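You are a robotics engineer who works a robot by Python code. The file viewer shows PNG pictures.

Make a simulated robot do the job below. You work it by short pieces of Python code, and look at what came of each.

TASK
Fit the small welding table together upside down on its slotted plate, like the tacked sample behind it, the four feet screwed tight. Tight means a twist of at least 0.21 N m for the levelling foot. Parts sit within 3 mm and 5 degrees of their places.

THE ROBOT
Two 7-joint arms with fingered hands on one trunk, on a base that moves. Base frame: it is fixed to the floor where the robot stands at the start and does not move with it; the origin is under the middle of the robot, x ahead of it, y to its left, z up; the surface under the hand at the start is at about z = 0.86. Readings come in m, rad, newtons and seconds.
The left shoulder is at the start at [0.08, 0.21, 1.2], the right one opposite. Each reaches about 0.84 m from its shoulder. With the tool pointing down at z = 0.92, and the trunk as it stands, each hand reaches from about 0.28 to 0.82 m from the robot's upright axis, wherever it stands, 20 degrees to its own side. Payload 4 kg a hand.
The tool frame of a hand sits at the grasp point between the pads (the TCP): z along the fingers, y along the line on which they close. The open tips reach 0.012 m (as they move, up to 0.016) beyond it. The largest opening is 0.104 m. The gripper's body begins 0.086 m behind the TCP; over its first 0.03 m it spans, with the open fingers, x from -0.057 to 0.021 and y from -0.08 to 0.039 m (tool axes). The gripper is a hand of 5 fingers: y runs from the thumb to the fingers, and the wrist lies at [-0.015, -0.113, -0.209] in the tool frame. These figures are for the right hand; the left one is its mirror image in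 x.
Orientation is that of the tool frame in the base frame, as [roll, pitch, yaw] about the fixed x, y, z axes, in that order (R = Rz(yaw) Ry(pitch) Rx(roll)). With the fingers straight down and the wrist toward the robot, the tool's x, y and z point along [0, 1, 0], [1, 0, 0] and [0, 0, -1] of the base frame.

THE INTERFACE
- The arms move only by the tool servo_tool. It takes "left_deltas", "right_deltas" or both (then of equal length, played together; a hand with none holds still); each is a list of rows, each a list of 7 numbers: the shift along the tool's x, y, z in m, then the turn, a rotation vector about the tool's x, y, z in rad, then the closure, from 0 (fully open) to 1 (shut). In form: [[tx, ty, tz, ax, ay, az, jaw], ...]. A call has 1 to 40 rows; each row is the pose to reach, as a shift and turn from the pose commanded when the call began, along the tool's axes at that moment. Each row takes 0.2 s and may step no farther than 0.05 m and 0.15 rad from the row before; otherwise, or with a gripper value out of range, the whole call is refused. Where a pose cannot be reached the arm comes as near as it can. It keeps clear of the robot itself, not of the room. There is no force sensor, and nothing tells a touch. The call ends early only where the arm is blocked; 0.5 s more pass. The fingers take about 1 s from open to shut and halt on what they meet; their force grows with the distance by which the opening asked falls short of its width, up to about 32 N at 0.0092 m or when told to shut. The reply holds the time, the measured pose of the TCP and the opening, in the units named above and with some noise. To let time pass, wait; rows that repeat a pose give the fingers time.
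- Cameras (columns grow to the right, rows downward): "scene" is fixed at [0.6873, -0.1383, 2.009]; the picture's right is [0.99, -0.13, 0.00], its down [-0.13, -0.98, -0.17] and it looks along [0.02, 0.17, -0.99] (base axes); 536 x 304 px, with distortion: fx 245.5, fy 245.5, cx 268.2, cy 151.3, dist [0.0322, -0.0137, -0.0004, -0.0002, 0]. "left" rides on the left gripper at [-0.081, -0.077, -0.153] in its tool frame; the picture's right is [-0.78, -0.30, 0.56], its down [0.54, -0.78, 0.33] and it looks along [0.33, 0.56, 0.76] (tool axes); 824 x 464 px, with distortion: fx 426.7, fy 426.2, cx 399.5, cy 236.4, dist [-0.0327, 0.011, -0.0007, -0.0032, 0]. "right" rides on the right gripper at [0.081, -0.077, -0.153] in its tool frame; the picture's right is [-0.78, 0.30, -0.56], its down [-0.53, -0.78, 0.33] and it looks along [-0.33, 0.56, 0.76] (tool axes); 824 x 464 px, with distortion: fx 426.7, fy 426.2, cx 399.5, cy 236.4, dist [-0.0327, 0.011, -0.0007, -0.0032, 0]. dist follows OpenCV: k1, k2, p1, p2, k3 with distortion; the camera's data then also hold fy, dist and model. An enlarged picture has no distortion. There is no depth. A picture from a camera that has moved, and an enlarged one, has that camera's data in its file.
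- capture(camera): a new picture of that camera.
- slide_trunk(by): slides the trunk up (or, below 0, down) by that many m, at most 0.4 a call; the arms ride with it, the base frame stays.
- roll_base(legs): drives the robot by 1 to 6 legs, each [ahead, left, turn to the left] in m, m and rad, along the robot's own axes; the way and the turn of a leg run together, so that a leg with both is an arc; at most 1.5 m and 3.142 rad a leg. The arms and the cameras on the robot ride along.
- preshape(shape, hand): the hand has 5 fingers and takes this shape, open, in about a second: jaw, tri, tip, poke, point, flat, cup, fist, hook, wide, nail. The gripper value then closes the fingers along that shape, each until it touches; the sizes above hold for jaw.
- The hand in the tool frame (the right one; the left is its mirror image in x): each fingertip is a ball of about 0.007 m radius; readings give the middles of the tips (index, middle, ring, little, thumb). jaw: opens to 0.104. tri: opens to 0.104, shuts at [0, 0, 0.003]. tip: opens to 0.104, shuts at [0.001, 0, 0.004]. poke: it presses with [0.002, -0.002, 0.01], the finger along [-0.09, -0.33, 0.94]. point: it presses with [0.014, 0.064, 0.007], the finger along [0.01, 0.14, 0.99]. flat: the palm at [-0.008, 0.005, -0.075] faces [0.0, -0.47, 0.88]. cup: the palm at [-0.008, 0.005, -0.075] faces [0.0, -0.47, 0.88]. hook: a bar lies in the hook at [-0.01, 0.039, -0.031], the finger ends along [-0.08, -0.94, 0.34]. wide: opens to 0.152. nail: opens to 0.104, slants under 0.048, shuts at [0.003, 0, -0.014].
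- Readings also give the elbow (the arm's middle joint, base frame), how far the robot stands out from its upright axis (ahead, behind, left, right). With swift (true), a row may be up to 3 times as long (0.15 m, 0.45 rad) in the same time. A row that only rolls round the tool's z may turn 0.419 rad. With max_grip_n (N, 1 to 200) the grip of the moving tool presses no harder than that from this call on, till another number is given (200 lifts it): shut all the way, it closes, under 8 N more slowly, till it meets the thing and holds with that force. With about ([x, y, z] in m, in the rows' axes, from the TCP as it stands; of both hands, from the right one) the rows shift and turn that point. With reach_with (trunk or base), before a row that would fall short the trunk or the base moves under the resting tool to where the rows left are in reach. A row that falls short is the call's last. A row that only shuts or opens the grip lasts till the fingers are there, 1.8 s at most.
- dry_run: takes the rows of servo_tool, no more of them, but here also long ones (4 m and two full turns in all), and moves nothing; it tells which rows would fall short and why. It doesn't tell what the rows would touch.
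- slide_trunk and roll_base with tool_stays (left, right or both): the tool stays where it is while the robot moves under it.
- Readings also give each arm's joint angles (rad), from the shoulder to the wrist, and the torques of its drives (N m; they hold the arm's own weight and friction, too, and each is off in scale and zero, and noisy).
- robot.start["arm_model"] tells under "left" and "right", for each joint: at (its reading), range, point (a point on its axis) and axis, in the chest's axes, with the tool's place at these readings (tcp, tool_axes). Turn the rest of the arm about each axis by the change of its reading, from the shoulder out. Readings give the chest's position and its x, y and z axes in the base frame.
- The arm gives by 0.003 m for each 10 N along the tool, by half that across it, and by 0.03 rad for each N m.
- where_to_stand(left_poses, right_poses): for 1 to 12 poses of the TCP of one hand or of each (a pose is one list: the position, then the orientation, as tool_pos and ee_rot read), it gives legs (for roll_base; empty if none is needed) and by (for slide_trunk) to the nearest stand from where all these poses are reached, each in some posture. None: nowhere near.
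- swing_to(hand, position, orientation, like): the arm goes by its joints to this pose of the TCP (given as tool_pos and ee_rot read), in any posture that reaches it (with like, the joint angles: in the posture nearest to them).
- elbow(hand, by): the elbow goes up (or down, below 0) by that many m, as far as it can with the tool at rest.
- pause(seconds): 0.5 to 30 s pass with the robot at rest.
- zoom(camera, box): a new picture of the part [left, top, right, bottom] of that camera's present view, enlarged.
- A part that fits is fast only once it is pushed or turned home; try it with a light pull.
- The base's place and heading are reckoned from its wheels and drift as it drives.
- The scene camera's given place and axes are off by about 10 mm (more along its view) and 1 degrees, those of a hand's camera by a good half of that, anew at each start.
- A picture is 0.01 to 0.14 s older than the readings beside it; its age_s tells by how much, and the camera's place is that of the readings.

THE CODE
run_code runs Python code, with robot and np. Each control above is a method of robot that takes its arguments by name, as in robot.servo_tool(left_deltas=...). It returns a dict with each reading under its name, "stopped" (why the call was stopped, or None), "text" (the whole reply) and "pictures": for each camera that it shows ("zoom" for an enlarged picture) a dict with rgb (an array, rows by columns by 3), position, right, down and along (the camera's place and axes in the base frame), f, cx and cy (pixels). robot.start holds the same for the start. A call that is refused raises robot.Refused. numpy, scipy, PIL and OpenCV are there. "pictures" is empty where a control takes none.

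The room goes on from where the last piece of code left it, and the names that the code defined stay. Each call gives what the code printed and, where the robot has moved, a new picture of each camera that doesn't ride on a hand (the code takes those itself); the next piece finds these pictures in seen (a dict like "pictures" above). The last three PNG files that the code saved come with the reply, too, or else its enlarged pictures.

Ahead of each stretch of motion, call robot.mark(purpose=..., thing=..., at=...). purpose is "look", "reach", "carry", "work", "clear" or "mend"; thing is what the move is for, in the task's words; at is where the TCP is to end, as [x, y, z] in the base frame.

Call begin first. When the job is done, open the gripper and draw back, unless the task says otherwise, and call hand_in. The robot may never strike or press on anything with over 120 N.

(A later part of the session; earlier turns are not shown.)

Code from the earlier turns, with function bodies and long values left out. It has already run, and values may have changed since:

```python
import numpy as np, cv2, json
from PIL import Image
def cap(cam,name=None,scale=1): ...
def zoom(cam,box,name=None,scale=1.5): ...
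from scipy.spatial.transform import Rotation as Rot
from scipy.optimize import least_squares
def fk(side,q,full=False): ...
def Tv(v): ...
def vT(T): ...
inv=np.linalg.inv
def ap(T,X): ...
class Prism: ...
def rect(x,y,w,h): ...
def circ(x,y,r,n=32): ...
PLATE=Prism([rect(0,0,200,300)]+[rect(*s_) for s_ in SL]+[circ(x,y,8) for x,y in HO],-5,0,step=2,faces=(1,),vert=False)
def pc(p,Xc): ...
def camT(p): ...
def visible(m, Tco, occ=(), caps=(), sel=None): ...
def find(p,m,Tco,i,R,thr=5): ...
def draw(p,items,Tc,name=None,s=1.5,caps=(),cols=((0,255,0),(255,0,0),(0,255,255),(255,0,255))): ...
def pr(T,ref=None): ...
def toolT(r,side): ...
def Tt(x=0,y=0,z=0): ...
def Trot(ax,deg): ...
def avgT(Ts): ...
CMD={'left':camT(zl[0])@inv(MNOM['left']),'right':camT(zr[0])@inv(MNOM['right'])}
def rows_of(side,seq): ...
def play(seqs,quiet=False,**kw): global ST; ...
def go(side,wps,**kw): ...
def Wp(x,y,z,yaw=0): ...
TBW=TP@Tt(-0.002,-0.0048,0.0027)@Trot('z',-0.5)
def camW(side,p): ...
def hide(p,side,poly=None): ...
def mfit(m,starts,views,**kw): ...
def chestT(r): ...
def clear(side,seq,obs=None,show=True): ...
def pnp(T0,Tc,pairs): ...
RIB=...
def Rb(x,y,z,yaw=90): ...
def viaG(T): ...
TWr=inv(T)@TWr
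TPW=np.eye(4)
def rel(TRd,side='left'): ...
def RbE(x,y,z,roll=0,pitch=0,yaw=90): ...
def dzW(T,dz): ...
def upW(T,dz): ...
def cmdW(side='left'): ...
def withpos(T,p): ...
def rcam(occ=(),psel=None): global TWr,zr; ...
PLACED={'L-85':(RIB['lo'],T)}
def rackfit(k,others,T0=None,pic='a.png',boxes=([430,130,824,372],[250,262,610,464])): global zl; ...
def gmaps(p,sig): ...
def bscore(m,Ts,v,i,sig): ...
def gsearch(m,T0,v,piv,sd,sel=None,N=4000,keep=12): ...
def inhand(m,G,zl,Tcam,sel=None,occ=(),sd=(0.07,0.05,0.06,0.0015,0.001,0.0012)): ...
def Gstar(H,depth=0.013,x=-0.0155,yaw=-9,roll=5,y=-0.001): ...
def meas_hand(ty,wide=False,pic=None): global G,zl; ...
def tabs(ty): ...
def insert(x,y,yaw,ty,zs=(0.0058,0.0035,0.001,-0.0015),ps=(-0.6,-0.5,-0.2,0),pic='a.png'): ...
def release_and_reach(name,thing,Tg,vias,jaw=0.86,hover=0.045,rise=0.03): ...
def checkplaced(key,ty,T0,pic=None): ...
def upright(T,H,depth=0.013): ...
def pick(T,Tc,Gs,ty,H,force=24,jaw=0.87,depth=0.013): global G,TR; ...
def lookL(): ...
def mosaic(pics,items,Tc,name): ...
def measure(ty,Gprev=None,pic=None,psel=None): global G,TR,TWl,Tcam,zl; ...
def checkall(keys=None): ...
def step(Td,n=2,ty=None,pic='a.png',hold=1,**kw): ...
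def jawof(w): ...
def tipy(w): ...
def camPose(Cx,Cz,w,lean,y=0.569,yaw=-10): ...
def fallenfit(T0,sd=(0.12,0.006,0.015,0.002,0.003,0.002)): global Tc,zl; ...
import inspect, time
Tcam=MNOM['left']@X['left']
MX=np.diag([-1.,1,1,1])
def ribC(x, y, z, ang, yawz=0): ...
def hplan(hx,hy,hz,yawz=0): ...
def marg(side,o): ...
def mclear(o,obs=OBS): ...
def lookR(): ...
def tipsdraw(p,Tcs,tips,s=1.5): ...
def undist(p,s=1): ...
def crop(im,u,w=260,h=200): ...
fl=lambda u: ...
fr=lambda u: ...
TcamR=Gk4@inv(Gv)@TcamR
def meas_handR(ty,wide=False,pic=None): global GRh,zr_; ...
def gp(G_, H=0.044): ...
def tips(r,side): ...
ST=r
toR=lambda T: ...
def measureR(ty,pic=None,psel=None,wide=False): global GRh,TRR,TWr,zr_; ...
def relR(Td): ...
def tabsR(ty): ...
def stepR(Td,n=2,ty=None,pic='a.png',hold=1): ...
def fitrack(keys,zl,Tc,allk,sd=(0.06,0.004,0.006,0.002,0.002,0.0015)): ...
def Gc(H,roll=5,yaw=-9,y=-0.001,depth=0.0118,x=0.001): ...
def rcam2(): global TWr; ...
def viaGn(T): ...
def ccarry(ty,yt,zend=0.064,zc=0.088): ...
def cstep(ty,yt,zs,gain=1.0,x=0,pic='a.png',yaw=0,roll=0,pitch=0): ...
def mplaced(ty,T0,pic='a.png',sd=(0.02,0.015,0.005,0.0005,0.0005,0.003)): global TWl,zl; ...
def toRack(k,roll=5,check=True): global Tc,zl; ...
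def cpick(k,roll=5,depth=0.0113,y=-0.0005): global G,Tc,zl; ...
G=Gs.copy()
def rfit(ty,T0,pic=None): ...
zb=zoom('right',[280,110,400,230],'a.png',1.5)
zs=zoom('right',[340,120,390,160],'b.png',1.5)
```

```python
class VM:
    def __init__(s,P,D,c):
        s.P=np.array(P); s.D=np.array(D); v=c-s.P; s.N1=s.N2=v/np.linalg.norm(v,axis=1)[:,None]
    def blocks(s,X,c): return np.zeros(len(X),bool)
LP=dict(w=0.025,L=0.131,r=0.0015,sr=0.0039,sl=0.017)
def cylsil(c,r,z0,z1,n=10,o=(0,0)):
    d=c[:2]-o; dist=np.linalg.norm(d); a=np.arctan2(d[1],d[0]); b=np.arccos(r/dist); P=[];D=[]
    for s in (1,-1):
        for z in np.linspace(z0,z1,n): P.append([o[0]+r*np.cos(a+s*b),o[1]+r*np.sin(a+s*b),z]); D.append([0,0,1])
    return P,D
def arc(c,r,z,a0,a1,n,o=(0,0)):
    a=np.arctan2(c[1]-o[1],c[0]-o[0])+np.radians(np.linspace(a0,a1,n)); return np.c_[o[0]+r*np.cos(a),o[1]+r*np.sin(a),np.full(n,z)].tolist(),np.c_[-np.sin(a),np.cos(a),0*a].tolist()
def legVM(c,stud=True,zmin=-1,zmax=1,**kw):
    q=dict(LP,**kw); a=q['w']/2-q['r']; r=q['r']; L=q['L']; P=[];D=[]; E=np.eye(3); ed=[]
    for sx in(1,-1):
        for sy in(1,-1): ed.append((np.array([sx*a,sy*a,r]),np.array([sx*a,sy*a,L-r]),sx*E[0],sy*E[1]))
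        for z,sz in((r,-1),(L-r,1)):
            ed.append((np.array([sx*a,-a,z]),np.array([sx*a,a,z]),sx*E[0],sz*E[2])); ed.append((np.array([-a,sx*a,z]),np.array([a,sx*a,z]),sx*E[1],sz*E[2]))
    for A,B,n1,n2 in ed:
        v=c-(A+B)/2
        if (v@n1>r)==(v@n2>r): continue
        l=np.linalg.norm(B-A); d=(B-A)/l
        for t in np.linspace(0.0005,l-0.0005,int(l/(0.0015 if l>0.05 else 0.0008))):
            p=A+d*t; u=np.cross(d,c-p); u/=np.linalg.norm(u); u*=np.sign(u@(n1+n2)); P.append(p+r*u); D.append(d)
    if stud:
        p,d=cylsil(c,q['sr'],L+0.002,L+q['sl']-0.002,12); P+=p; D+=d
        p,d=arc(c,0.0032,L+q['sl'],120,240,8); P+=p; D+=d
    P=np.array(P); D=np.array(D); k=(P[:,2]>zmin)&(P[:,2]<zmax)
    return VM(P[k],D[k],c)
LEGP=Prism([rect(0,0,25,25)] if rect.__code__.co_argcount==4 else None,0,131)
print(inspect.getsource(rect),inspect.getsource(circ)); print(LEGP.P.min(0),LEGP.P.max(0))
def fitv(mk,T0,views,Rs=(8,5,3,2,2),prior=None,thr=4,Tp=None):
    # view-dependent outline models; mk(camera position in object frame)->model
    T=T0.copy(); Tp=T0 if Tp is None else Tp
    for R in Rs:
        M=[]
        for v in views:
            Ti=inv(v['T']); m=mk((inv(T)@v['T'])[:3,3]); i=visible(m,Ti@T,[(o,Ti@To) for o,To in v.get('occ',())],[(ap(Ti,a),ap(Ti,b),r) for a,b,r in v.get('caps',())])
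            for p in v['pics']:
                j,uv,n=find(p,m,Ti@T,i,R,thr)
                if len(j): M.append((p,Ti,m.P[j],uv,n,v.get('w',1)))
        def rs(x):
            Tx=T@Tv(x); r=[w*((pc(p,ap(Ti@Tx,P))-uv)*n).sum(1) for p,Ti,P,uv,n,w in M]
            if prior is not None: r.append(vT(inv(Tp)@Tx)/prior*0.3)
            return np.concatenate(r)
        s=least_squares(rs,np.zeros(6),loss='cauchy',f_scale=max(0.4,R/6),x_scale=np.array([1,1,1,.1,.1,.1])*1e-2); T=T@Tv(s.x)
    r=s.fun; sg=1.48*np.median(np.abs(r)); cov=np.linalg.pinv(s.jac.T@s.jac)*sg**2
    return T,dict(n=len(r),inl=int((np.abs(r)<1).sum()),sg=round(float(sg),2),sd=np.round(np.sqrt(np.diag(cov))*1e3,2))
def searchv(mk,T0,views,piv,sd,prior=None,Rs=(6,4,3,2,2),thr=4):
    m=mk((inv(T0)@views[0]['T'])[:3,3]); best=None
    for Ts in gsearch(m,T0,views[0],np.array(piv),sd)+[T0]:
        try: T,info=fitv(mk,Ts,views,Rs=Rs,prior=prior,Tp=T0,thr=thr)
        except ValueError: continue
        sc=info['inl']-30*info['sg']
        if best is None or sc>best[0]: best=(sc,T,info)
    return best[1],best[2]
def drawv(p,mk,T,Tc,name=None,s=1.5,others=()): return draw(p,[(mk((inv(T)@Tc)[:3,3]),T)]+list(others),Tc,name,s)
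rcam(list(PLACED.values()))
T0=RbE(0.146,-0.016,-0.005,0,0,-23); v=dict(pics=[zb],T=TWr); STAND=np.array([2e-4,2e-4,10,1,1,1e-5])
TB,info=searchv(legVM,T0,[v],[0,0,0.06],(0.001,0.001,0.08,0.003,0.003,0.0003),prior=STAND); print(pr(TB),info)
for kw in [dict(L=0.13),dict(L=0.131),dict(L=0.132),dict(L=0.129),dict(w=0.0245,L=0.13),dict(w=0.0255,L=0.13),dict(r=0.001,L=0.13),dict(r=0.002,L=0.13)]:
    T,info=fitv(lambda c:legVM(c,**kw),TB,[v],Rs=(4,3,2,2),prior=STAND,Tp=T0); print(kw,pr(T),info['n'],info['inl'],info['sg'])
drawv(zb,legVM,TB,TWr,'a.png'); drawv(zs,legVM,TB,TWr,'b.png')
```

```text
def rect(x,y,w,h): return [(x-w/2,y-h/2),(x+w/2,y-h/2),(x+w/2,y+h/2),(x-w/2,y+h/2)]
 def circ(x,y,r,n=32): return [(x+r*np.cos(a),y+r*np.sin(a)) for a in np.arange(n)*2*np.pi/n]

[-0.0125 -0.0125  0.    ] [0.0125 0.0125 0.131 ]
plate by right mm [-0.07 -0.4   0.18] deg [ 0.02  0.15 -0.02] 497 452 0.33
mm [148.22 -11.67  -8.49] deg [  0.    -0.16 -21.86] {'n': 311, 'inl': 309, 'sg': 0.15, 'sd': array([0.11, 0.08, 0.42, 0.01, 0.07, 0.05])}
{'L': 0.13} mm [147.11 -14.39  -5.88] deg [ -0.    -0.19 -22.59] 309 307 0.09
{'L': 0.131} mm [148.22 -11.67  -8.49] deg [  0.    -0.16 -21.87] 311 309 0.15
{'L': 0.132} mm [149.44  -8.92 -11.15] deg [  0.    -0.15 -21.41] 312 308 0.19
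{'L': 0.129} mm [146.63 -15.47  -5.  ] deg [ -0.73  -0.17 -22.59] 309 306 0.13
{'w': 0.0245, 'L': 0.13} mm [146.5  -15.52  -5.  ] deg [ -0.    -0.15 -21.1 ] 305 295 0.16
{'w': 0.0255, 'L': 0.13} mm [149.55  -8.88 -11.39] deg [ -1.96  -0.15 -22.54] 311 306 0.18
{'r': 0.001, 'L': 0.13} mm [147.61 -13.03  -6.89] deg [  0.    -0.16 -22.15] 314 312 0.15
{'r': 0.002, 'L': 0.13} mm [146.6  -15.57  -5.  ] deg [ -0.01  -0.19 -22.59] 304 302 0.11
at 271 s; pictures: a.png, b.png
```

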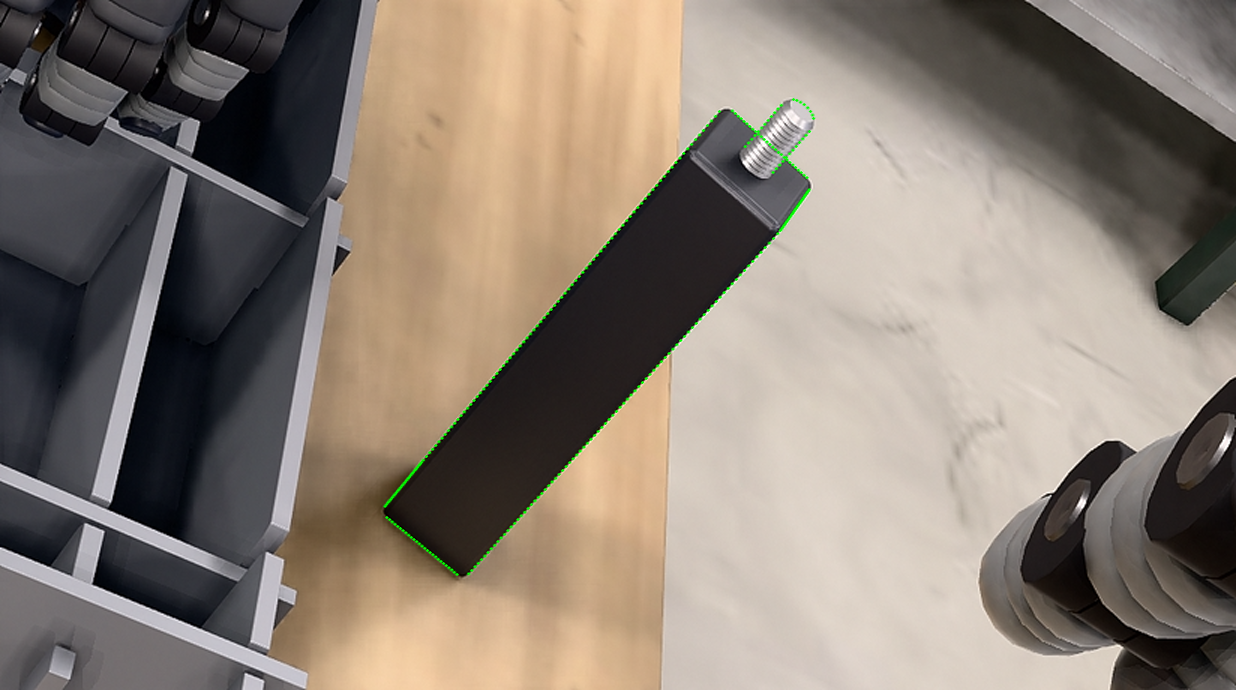

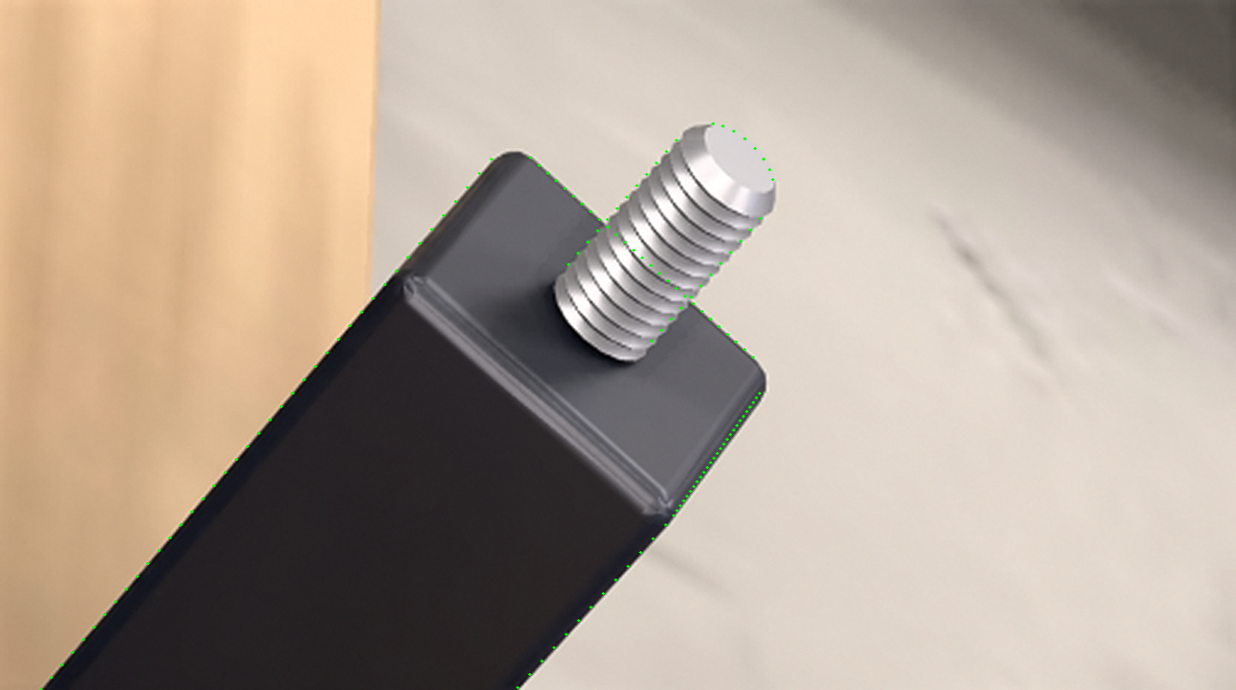

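```python
LP['L']=0.130; LEGP=Prism([rect(0,0,25,25)],0,130); TB=RbE(0.1468,-0.0151,-0.005,0,0,-22.6)
def Gleg(side,roll=3,yaw=-4,depth=0.028,x=0.0025,y=-0.0005,pitch=0):
    g=Tt(x,y,0.003)@Trot('z',yaw)@Trot('y',pitch)@Trot('x',180+roll)@Tt(0,0,-(0.130-depth))
    return g if side=='left' else MX@g@MX
def resid_path(side,seq,o):
    Tch=chestT(ST); out=[]
    for (T,_),(q,P) in zip(seq,o):
        p,Rc,_,_=fk(side,q,True); out.append(np.linalg.norm(ap(Tch,p)-T[:3,3]))
    return round(max(out)*1e3,1)
for roll in (3,8,14):
    Gl=Gleg('left',roll=roll); Tl=TB@Trot('z',90); vg=lambda T:(TBW@T@inv(Gl),0.5)
    wps=[(upW(CMD['left'],0.12),0.6),vg(upW(Tl,0.065)),vg(Tl),vg(upW(Tl,0.075)),vg(RbE(0.07,0.12,0.07,0,0,90)),vg(RbE(0.07,0.12,0,0,0,90))]
    seq=go('left',wps,blend=0.01); o=clear('left',seq,show=False); print(roll,marg('left',o),'res',resid_path('left',seq,o),'min q4',round(min(q[3] for q,P in o),2),'q6',round(min(q[5] for q,P in o),2))
    r=robot.dry_run(left_deltas=rows_of('left',wps)); print(r['text'][:300])
print(ap(inv(TBW)@chestT(ST),fk('left',np.array(ST['left_joint angles']),True)[2]))
```

```text
3 (np.float64(0.26), 3, 5, np.float64(0.97)) res 0.0 min q4 0.72 q6 -1.74
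every row is in reach
left fingertips at the last pose, as now bent (base frame): [[1.041, 0.07, 0.969], [1.045, 0.088, 0.969], [1.049, 0.104, 0.973], [1.054, 0.118, 0.985], [1.014, 0.084, 0.969]]
8 (np.float64(0.26), 3, 5, np.float64(1.08)) res 0.0 min q4 0.81 q6 -1.74
every row is in reach
left fingertips at the last pose, as now bent (base frame): [[1.041, 0.07, 0.97], [1.045, 0.088, 0.97], [1.049, 0.104, 0.974], [1.053, 0.119, 0.986], [1.014, 0.084, 0.968]]
14 (np.float64(0.26), 3, 5, np.float64(1.14)) res 0.0 min q4 0.82 q6 -1.74
every row is in reach
left fingertips at the last pose, as now bent (base frame): [[1.04, 0.07, 0.971], [1.045, 0.088, 0.971], [1.048, 0.104, 0.976], [1.051, 0.119, 0.988], [1.014, 0.084, 0.966]]
[[-0.4365  0.2105  0.5914]
 [-0.4365  0.2107  0.5214]
 [-0.384   0.1936  0.4502]
 [-0.2778  0.1538  0.2724]
 [-0.1808  0.1433  0.2822]
 [ 0.0203  0.1155  0.2614]
 [ 0.0166  0.0723  0.2064]]
at 271 s; pictures: scene
```

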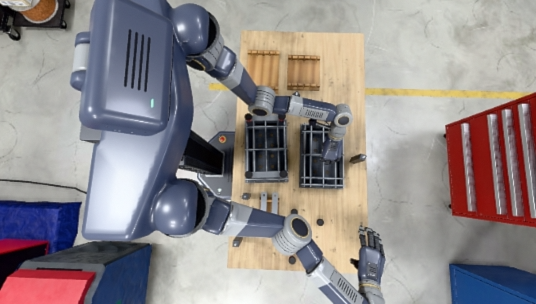

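```python
Gl=Gleg('left'); Tl=TB@Trot('z',90); T0=cmdW()
vg=lambda T,j:(TBW@T@inv(Gl),j)
Tm=avgT([T0,Tl@inv(Gl)]); Tm[:3,3]=[0.035,-0.004,0.165]
seq=go('left',[(upW(CMD['left'],0.04),0.85),(TBW@Tm,0.6),vg(upW(Tl,0.075),0.55),vg(upW(Tl,0.02),0.55),vg(Tl,0.6)],acc=0.012,blend=0.025,vend=0.008)
for T,j in seq: print(pr(inv(TBW)@T),round(j,2))
o=clear('left',seq)
```

```text
mm [ 0.63  0.82 59.81] deg [178.39  -1.38  -6.76] 0.88
mm [ 0.68  0.81 77.91] deg [178.39  -1.38  -6.76] 0.86
mm [ 3.11  0.47 97.82] deg [178.32  -1.37  -4.28] 0.83
mm [  9.74  -0.46 112.05] deg [178.13  -1.33   2.55] 0.78
mm [ 16.71  -1.44 126.65] deg [177.95  -1.27   9.66] 0.73
mm [ 23.67  -2.41 141.26] deg [177.77  -1.19  16.77] 0.68
mm [ 30.64  -3.39 155.86] deg [177.61  -1.09  23.88] 0.63
mm [ 43.7   -5.06 165.53] deg [177.46  -0.96  30.99] 0.6
mm [ 65.9   -7.76 167.79] deg [177.32  -0.82  38.1 ] 0.59
mm [ 88.39 -10.49 169.82] deg [177.21  -0.66  45.21] 0.58
mm [110.89 -13.23 171.85] deg [177.11  -0.49  52.31] 0.57
mm [133.27 -15.95 173.86] deg [177.04  -0.31  59.39] 0.56
mm [144.94 -17.37 162.06] deg [177.01  -0.21  63.41] 0.55
mm [145.98 -17.5  136.66] deg [177.01  -0.21  63.41] 0.55
mm [145.98 -17.5  116.81] deg [177.01  -0.21  63.41] 0.56
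mm [145.98 -17.5  104.59] deg [177.01  -0.21  63.41] 0.59
mm [145.98 -17.5  100.01] deg [177.01  -0.21  63.41] 0.6
rows 17 min clear 0.113 at 0 min margin 0.46 end q [-0.46  0.82  0.34  0.71 -0.05 -0.83 -0.32] elbow [-0.253  0.115  0.304]
at 271 s; pictures: none, as the robot has not moved
```

```python
robot.mark(purpose='reach',thing='leg',at=[float(a) for a in seq[-1][0][:3,3]])
play({'left':seq})
TCAM={'left':Tcam,'right':TcamR}
def mirbox(b): return [max(0,799-b[2]),b[1],min(824,799-b[0]),b[3]]
def lookS(side,boxes): return [hide(zoom(side,b if side=='left' else mirbox(b)),side) for b in boxes]
p=cap('left','a.png',1.5); zq=zoom('right',[280,80,400,230],'b.png',1.5)
```

```text
t 274.8 left rows 17 err mm [-0.6  -1.41 -0.16] deg [-0.02  0.2  -0.13] open 0.0397 elbowW [-0.255  0.115  0.304] q [-0.471, 0.81, 0.34, 0.735, -0.052, -0.838, -0.311] chest 1.3884
at 275 s; pictures: scene, a.png, b.png
```

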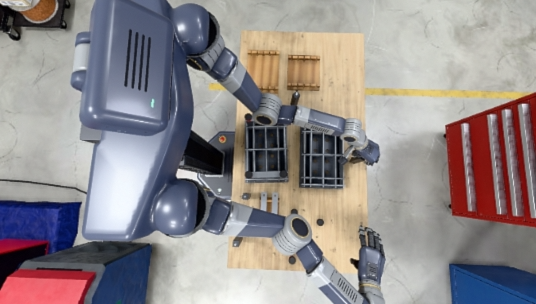

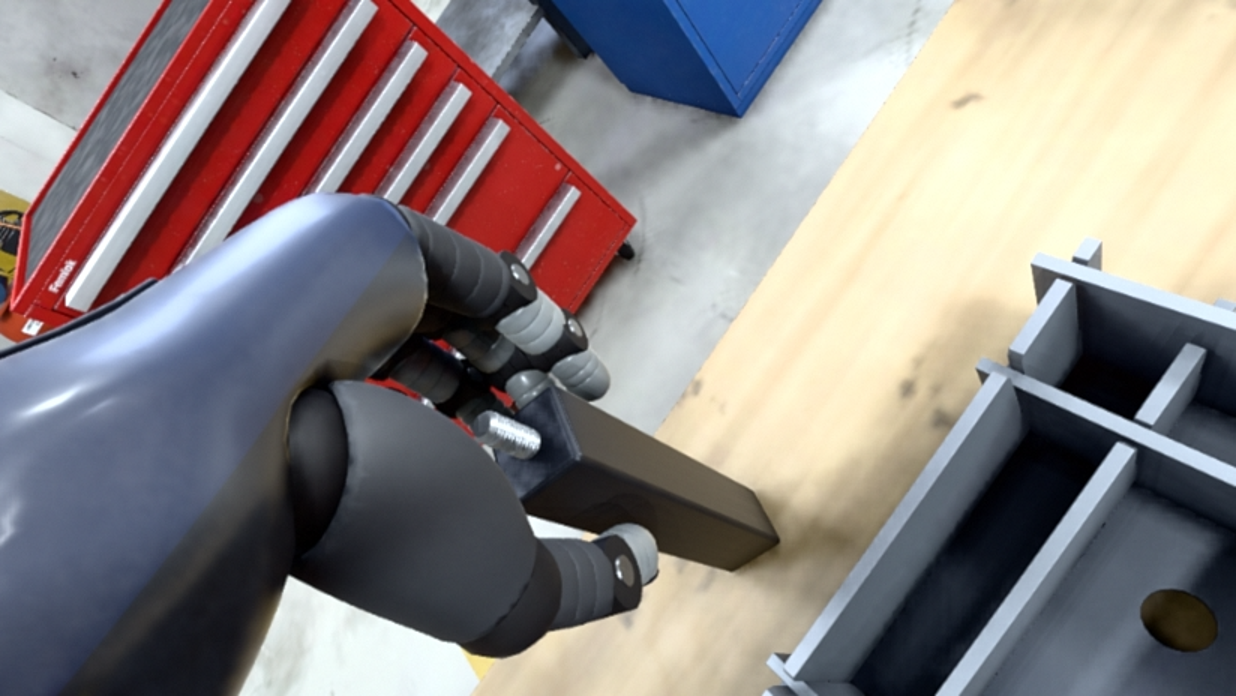

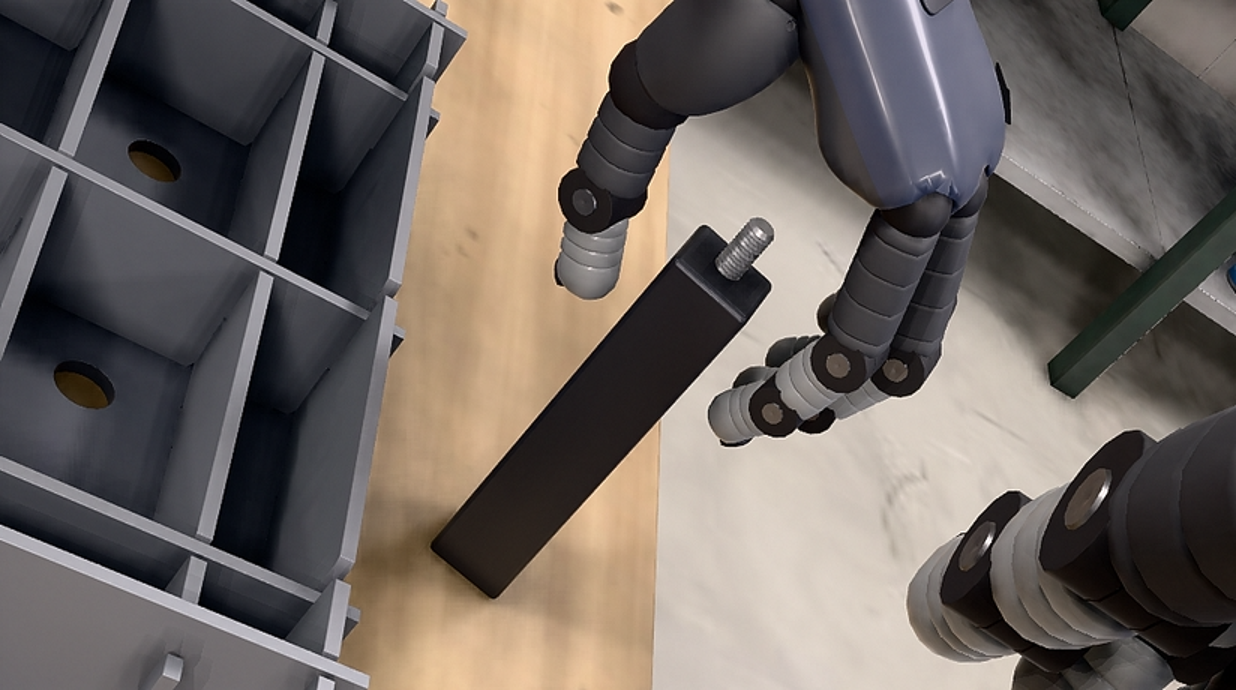

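```python
class Multi:
    def __init__(s,items):
        s.items=list(items); s.P=np.vstack([ap(T,m.P) for m,T in s.items]); 
        s.D,s.N1,s.N2=[np.vstack([getattr(m,a)@T[:3,:3].T for m,T in s.items]) for a in('D','N1','N2')]
    def blocks(s,X,c):
        out=np.zeros(len(X),bool)
        for m,T in s.items:
            Ti=inv(T); i=np.nonzero(~out)[0]; out[i]=m.blocks(ap(Ti,X[i]),ap(Ti,c))
        return out
checkall()
def mkframe():
    F=Multi(list(PLACED.values())+[(PLATE,TPW)]); k=(F.P[:,2]>0.002)|(np.abs(F.P[:,0])>0.099)|(np.abs(F.P[:,1])>0.149)
    for a in('P','D','N1','N2'): setattr(F,a,getattr(F,a)[k])
    return F
FRAME=mkframe(); print(len(FRAME.P))
THUMBP=np.array([[0,237],[190,130],[220,124],[262,127],[290,147],[360,185],[377,215],[403,238],[410,262],[385,272],[345,275],[300,265],[290,272],[330,300],[352,335],[358,352],[400,345],[430,335],[443,365],[428,405],[373,422],[330,442],[300,442],[197,392],[163,464],[0,464]],float)
def hide2(p,side,poly):
    q=poly.copy()
    if side=='right': q[:,0]=799-q[:,0]; q[q[:,0]>=798,0]=824
    return hide(p,side,q)
def lookleg(side,boxes=([300,230,560,400],)): return [hide2(zoom(side,b if side=='left' else mirbox(b)),side,THUMBP) for b in boxes]
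def leghand(side,Gp,sd=(0.03,0.03,0.06,0.002,0.002,0.002),pic='a.png',occ=()):
    zs_=lookleg(side); v=dict(pics=zs_,T=TCAM[side],occ=occ)
    Gn,info=searchv(legVM,Gp,[v],[0,0,0.102],sd); print('leg in hand',pr(Gn),info['n'],info['inl'],info['sg'],gp(Gn,0.130))
    if pic: drawv(zs_[0],legVM,Gn,TCAM[side],pic)
    return Gn
G=leghand('left',Gl); print('want',pr(Gl),gp(Gl,0.13))
```

```text
plate by right mm [-0.17 -0.25  0.34] deg [ 0.14 -0.3  -0.02] 515 476 0.18
L-85 mm [-85.02  -0.21   0.03] deg [-0.01 -0.03 90.04] 650 647 0.11
L+55 mm [54.55  0.28  0.09] deg [ 0.25 -0.   90.06] 542 523 0.09
L+85 mm [84.8   0.68 -0.24] deg [ 0.17  0.   90.06] 608 590 0.15
L-55 mm [-55.03  -0.1   -0.  ] deg [-0.06  0.   90.04] 457 437 0.11
L0 mm [-0.25 -0.06  0.  ] deg [ 0.14  0.   90.09] 535 512 0.11
C+135 mm [ -0.49 137.77  -0.04] deg [2.78 0.05 0.21] 277 276 0.05
C-105 mm [  -0.05 -103.09   -0.  ] deg [ 2.4  -0.    0.07] 345 344 0.08
C-135 mm [  -0.02 -134.17   -0.  ] deg [ 0.46 -0.    0.12] 475 475 0.26
C+105 mm [ -0.44 105.96   0.  ] deg [1.62 0.   0.07] 342 340 0.23
C0 mm [-0.31  0.8   0.  ] deg [ 1.04 -0.    0.26] 425 422 0.23
8264
leg in hand mm [  2.63  -2.14 110.24] deg [-177.65    0.7    -3.95] 210 190 0.37 notch x 1.6 y 2.3 depth 22.7
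want mm [  2.13  -5.83 104.86] deg [-177.    0.   -4.] notch x 2.5 y -0.5 depth 28.0
at 275 s; pictures: a.png
```

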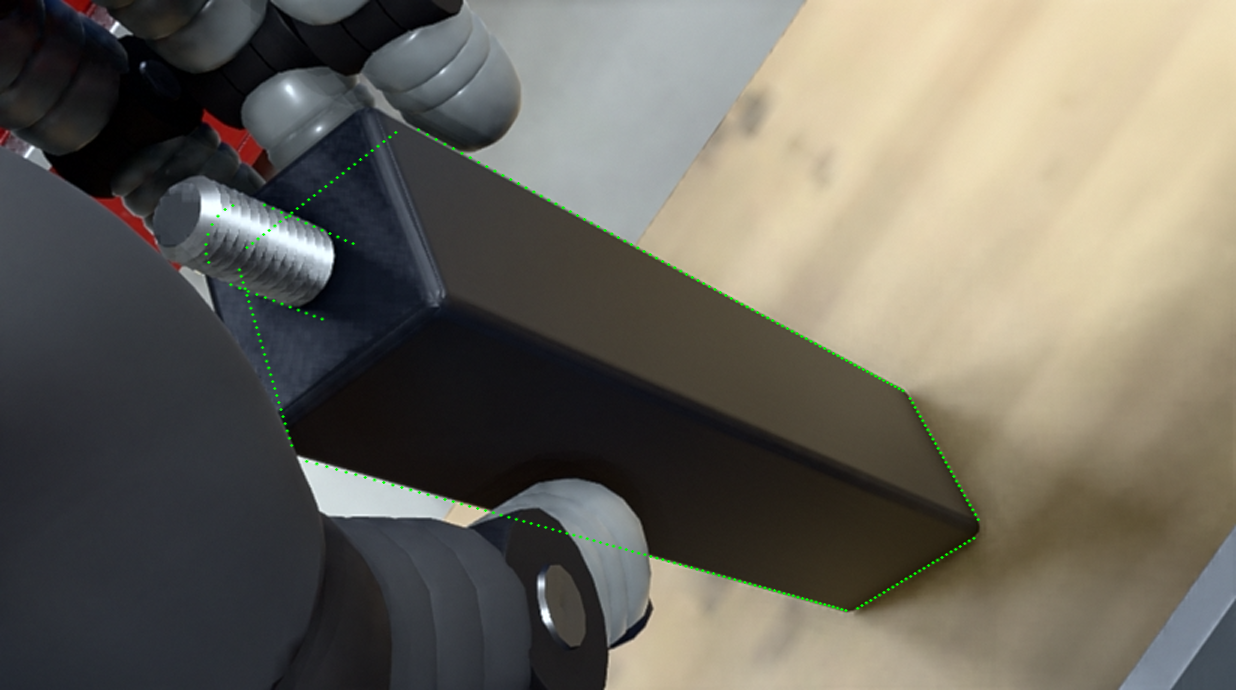

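```python
def straighten():
    for k,(m,T) in PLACED.items():
        H=m.P[:,2].max(); top=ap(T,[0,0,H]); e=Rot.from_matrix(T[:3,:3]).as_euler('xyz',degrees=True); PLACED[k]=(m,RbE(top[0],top[1],0,0,0,e[2])); print(k,pr(PLACED[k][1]))
straighten(); FRAME=mkframe()
def legVM2(c,**kw):
    m=legVM(c,**kw); q=LP; a=q['w']/2-q['r']*0.29; L=q['L']; P=list(m.P); D=list(m.D)
    p,d=cylsil(c,0.0039,L+0.002,L+0.015,14); P+=p; D+=d
    p,d=arc(c,0.0032,L+q['sl'],0,345,24); P+=p; D+=d
    p,d=arc(c,0.0038,L+0.0002,-75,75,10); P+=p; D+=d
    return VM(P,D,c)
THUMBP=np.array([[0,237],[190,130],[220,124],[262,127],[290,147],[360,185],[377,215],[403,238],[408,255],[385,250],[345,250],[300,262],[285,268],[318,292],[342,322],[358,352],[400,348],[425,343],[441,365],[428,405],[373,422],[330,442],[300,442],[197,392],[163,464],[0,464]],float)
def leghand(side,Gp,sd=(0.03,0.03,0.06,0.002,0.002,0.002),pic='a.png',occ=()):
    zs_=lookleg(side); v=dict(pics=zs_,T=TCAM[side],occ=occ)
    Gn,info=searchv(legVM2,Gp,[v],[0,0,0.102],sd); print('leg in hand',pr(Gn),info['n'],info['inl'],info['sg'],gp(Gn,0.130))
    if pic: drawv(zs_[0],legVM2,Gn,TCAM[side],pic)
    return Gn
G=leghand('left',Gl)
```

```text
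L-85 mm [-85.03  -0.24   0.  ] deg [ 0.    0.   90.04]
L+55 mm [54.74  0.28  0.  ] deg [ 0.    0.   90.06]
L+85 mm [84.96  0.69  0.  ] deg [ 0.    0.   90.06]
L-55 mm [-55.08  -0.1    0.  ] deg [ 0.    0.   90.04]
L0 mm [-0.14 -0.06  0.  ] deg [ 0.    0.   90.09]
C+135 mm [ -0.43 135.05   0.  ] deg [0.   0.   0.21]
C-105 mm [  -0.05 -104.93    0.  ] deg [0.   0.   0.07]
C-135 mm [  -0.02 -134.62    0.  ] deg [0.   0.   0.12]
C+105 mm [ -0.43 104.72   0.  ] deg [0.   0.   0.07]
C0 mm [-0.31  0.    0.  ] deg [0.   0.   0.26]
leg in hand mm [  1.22  -3.4  105.3 ] deg [-176.31   -0.37   -4.05] 308 263 0.42 notch x 2.3 y 3.1 depth 27.5
at 275 s; pictures: a.png
```

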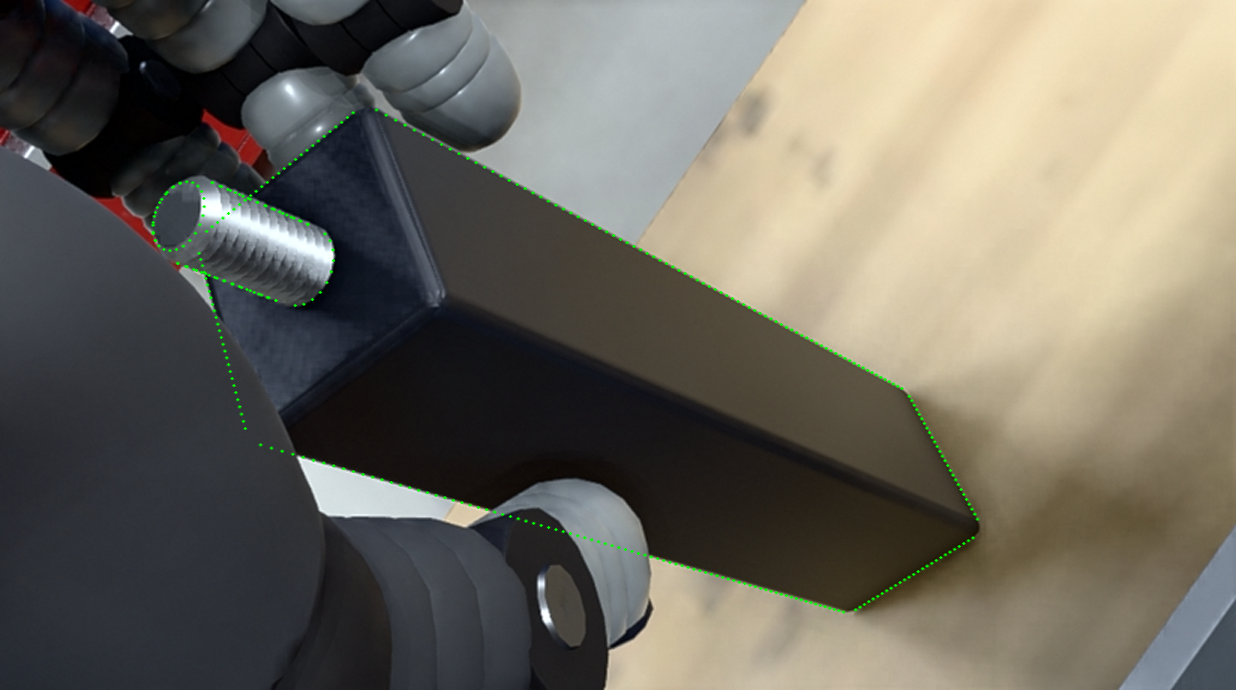

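```python
Tg=CMD['left']@Tt(0,0.0033,0)
play({'left':[(Tg,0.68),(Tg,1)]},max_grip_n=17)
G=leghand('left',Tt(0,-0.0033,0)@G,pic=None); print(tips(ST,'left'))
robot.mark(purpose='carry',thing='leg',at=[float(a) for a in (TBW@Wp(0.07,0.12,0.105))[:3,3]])
play({'left':go('left',[(upW(CMD['left'],0.03),1)],v=0.014,acc=0.007)})
G=leghand('left',G); print(tips(ST,'left')); print(pr(cmdW()@G))
```

```text
t 276.7 left rows 2 err mm [-1.04 -1.11 -0.58] deg [0.09 0.19 0.1 ] open 0.0169 elbowW [-0.254  0.114  0.304] q [-0.469, 0.822, 0.339, 0.716, -0.056, -0.829, -0.307] chest 1.3884
leg in hand mm [  4.76  -4.73 115.75] deg [-177.17   -0.52   -4.34] 184 124 0.59 notch x 6.2 y 0.7 depth 17.1
[[-6.0, 12.3, 4.2], [10.6, 10.2, 4.4], [27.4, 3.7, 1.2], [41.8, 7.2, -13.6], [-0.2, -24.6, 3.0]]
t 277.8 left rows 4 err mm [-1.39 -1.81  0.99] deg [0.09 0.19 0.1 ] open 0.0106 elbowW [-0.256  0.115  0.304] q [-0.478, 0.827, 0.333, 0.803, -0.059, -0.92, -0.297] chest 1.3891
leg in hand mm [  3.92  -8.4  106.73] deg [-177.12    0.48   -4.01] 264 237 0.29 notch x 3.4 y -3.1 depth 26.1
[[-5.0, 11.0, 4.9], [10.6, 10.2, 4.4], [28.7, 3.1, 0.8], [42.4, 5.6, -12.3], [0.4, -22.6, 3.2]]
mm [148.34 -13.86  23.18] deg [-0.12 -0.48 67.44]
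at 278 s; pictures: scene, a.png
```

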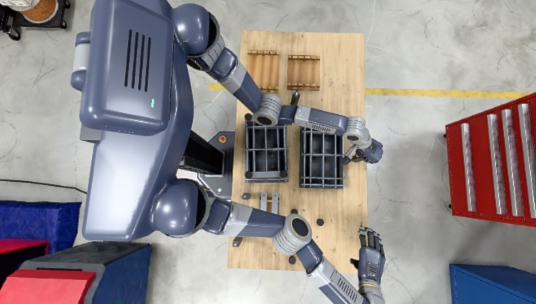

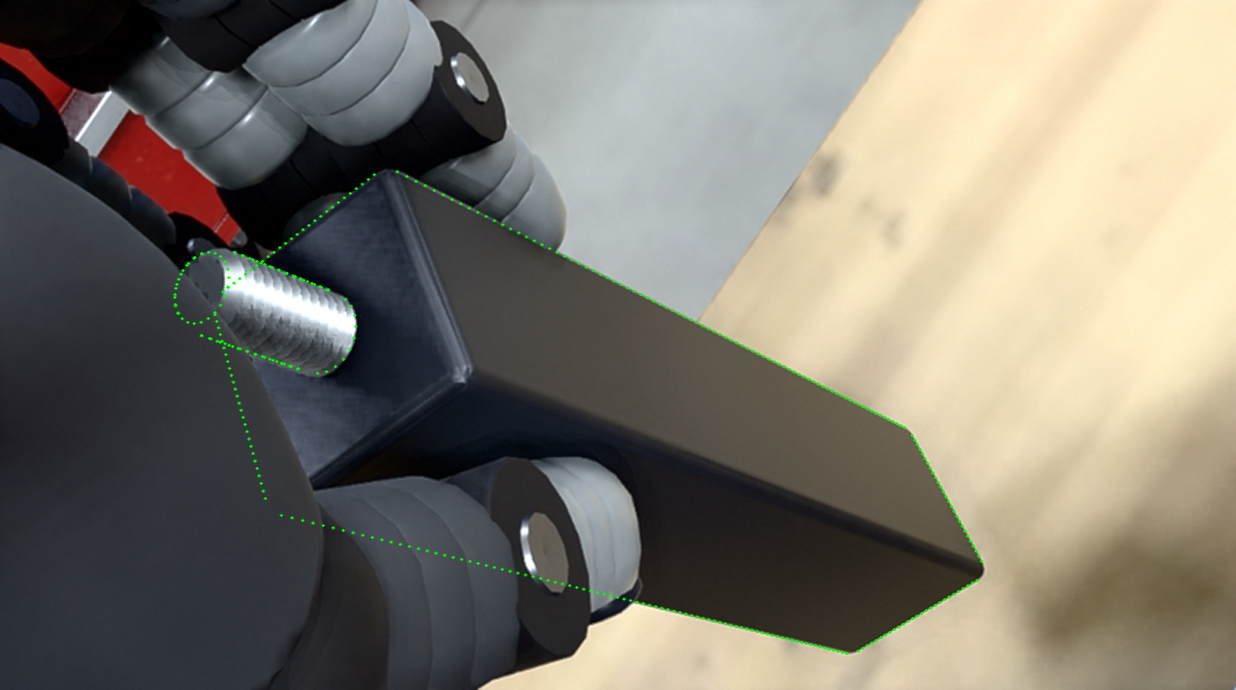

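```python
def framefit(side,pics,occ,near=None,rad=0.09):
    Tc=camW(side,pics[0]); v=dict(pics=pics,T=Tc,occ=occ)
    sel=None if near is None else (lambda m:np.linalg.norm(m.P[:,:2]-np.array(near),axis=1)<rad)
    T,i2=mfit(FRAME,gsearch(FRAME,np.eye(4),v,np.r_[near,0.04] if near is not None else np.zeros(3),(0.004,0.004,0.005,0.002,0.002,0.0015),sel,N=2000)[:2]+[np.eye(4)],[v],Rs=(6,4,3,2,2),sel=sel)
    print('frame',pr(T),i2['n'],i2['inl'],i2['sg'],i2['sd']); return inv(T)@Tc
GH={}; TL={}; TWc={}
def legmeasure(side,pk,pic='a.png',sd=(0.03,0.03,0.06,0.002,0.002,0.002),other=True):
    zs_=lookleg(side,([300,230,560,400],[440,200,824,464],[420,60,824,290])); Tc=camW(side,zs_[0]); TC=TCAM[side]
    occ=[(FRAME,TC@inv(Tc))]
    v=dict(pics=zs_[:1],T=TC,occ=occ)
    Gn,info=searchv(legVM2,GH[side],[v],[0,0,0.102],sd); GH[side]=Gn; print('leg in hand',pr(Gn),info['n'],info['inl'],info['sg'],gp(Gn,0.130))
    Tw=framefit(side,zs_,[(LEGP,Tc@inv(TC)@Gn)]+LEGS,pk,0.13); TWc[side]=Tw; T=Tw@inv(TC)@Gn; print('LEG',pr(T)); TL[side]=T
    if pic:
        ims=[draw(p,[(legVM2((inv(T)@Tw)[:3,3]),T),(FRAME,np.eye(4)),(LEGP,T@Tt(0,0,-9))],Tw,None,1.0) for p in zs_[:2]]; Image.fromarray(np.hstack(ims)).save(pic)
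    return T
LEGS=[]
GH['left']=G
PK=np.array([0.06985,0.12005]); Tn=cmdW()@G; p0=Tn[:3,3]
seq=go('left',[viaG(RbE(p0[0],p0[1],0.072,0,0,70)),viaG(RbE(0.066,0.113,0.072,0,0,90)),viaG(RbE(0.0655,0.1155,0.053,0,0,90))],v=0.03,acc=0.008,blend=0.02)
for T,j in seq: print(pr(inv(TBW)@T@G))
play({'left':seq})
T=legmeasure('left',PK); zq=zoom('right',[200,30,340,150],'b.png',1.5)
```

```text
mm [148.33 -13.86  27.86] deg [-0.11 -0.43 67.68]
mm [148.33 -13.86  40.35] deg [-0.08 -0.31 68.34]
mm [147.82 -13.09  59.71] deg [-0.03 -0.11 69.4 ]
mm [139.12   0.34  71.87] deg [ 0.    0.   72.22]
mm [123.21  24.86  72.  ] deg [ 0.   0.  76.1]
mm [107.24  49.46  72.  ] deg [ 0.    0.   79.97]
mm [91.28 74.05 72.  ] deg [ 0.    0.   83.85]
mm [75.97 97.64 72.  ] deg [ 0.    0.   87.57]
mm [ 66.72 112.18  68.54] deg [ 0.  0. 90.]
mm [ 65.62 114.89  57.65] deg [ 0.  0. 90.]
mm [ 65.5 115.5  53. ] deg [ 0.  0. 90.]
t 280.4 left rows 11 err mm [ 0.26 -0.37  0.01] deg [-0.17  0.05  0.08] open 0.0105 elbowW [-0.337  0.143  0.249] q [-0.525, 0.475, 0.442, 1.478, -0.187, -1.204, -0.023] chest 1.3894
leg in hand mm [  3.62  -8.48 106.5 ] deg [-177.22    0.39   -3.79] 266 230 0.25 notch x 3.2 y -3.4 depth 26.4
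frame mm [-1.2   1.97  0.95] deg [ 0.28  0.58 -0.12] 1381 1294 0.31 [0.56 0.76 0.16 0.04 0.02 0.07]
LEG mm [ 63.68 115.77  51.25] deg [-0.61  0.27 89.73]
at 280 s; pictures: scene, a.png, b.png
```

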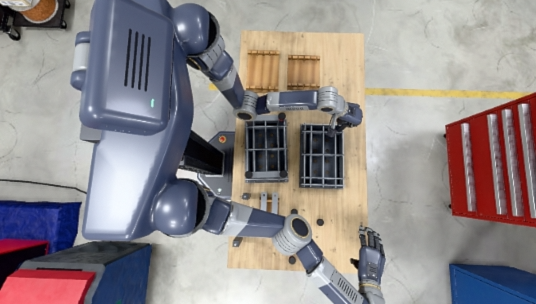

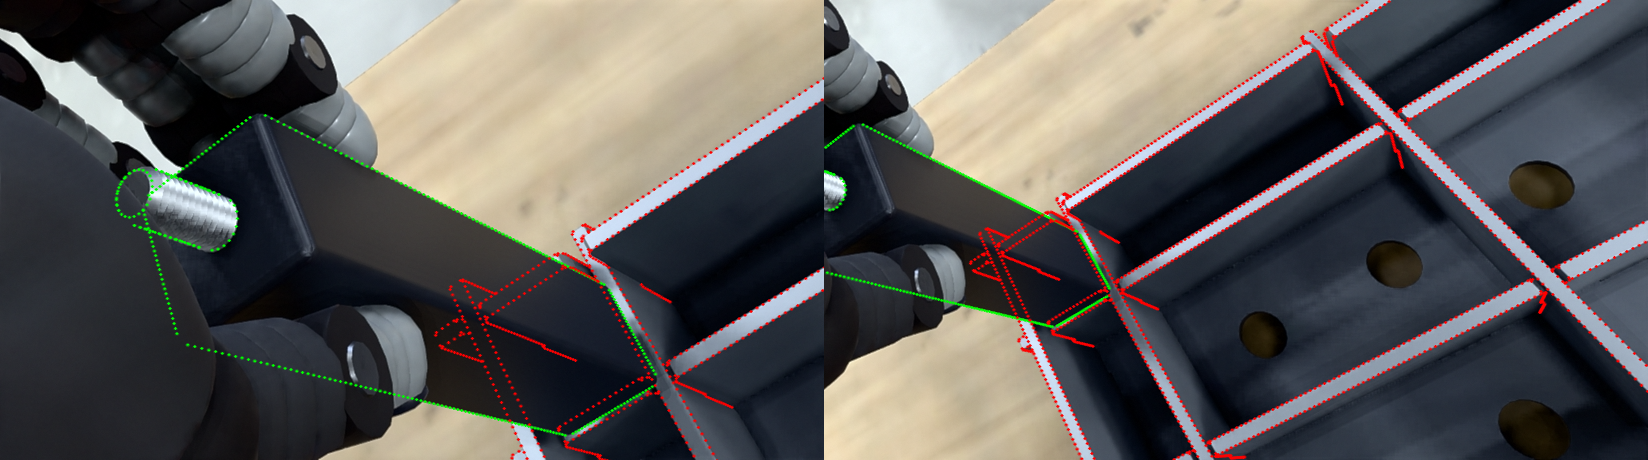

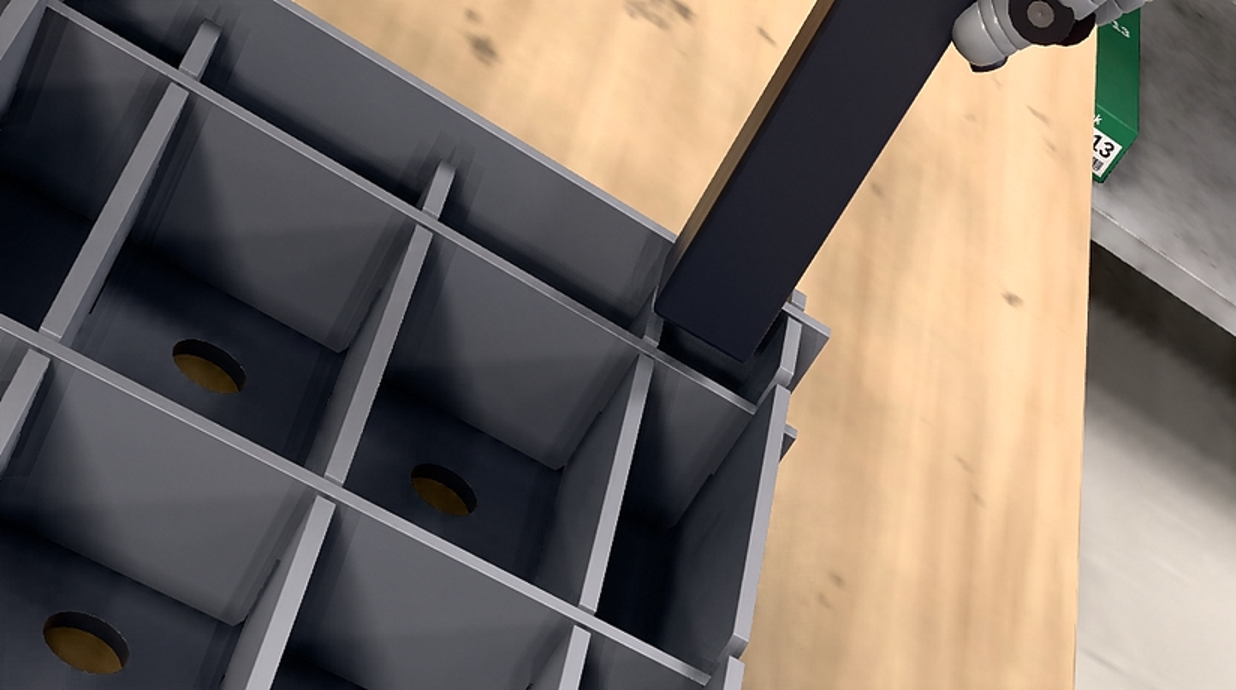

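```python
def relS(side,Td): return CMD[side]@GH[side]@inv(TL[side])@Td@inv(GH[side])
def legstep(side,pts,pk,yaw=90,other=None,**kw):
    s=[(relS(side,RbE(x,y,z,0,0,yaw)),1) for x,y,z in pts]
    r=play({side:s},quiet=True,**kw); print('t',r['time'],'err',pr(toolT(r,side),CMD[side]),tips(r,side)); return legmeasure(side,pk)
T=legstep('left',[(0.068,0.119,0.050),(0.0708,0.1212,0.0485),(0.0708,0.1212,0.043),(0.0703,0.1207,0.036)],PK)
zq=zoom('right',[200,30,340,150],'b.png',1.5)
```

```text
t 281.6 err mm [-0.56 -1.3  -0.26] deg [ 0.18 -0.35 -0.12] [[-5.0, 11.0, 4.9], [10.5, 9.9, 5.8], [28.7, 3.1, 0.8], [42.4, 5.6, -12.3], [-0.1, -24.0, 2.2]]
leg in hand mm [  4.03  -7.05 106.39] deg [-178.09    0.62   -3.83] 205 173 0.29 notch x 3.1 y -3.5 depth 26.5
frame mm [-1.19 -1.3   2.5 ] deg [ 0.11  0.6  -0.03] 1423 1104 0.46 [0.83 1.25 0.25 0.06 0.02 0.1 ]
LEG mm [ 69.5  120.48  36.25] deg [-0.7  -0.08 90.29]
at 282 s; pictures: scene, a.png, b.png
```

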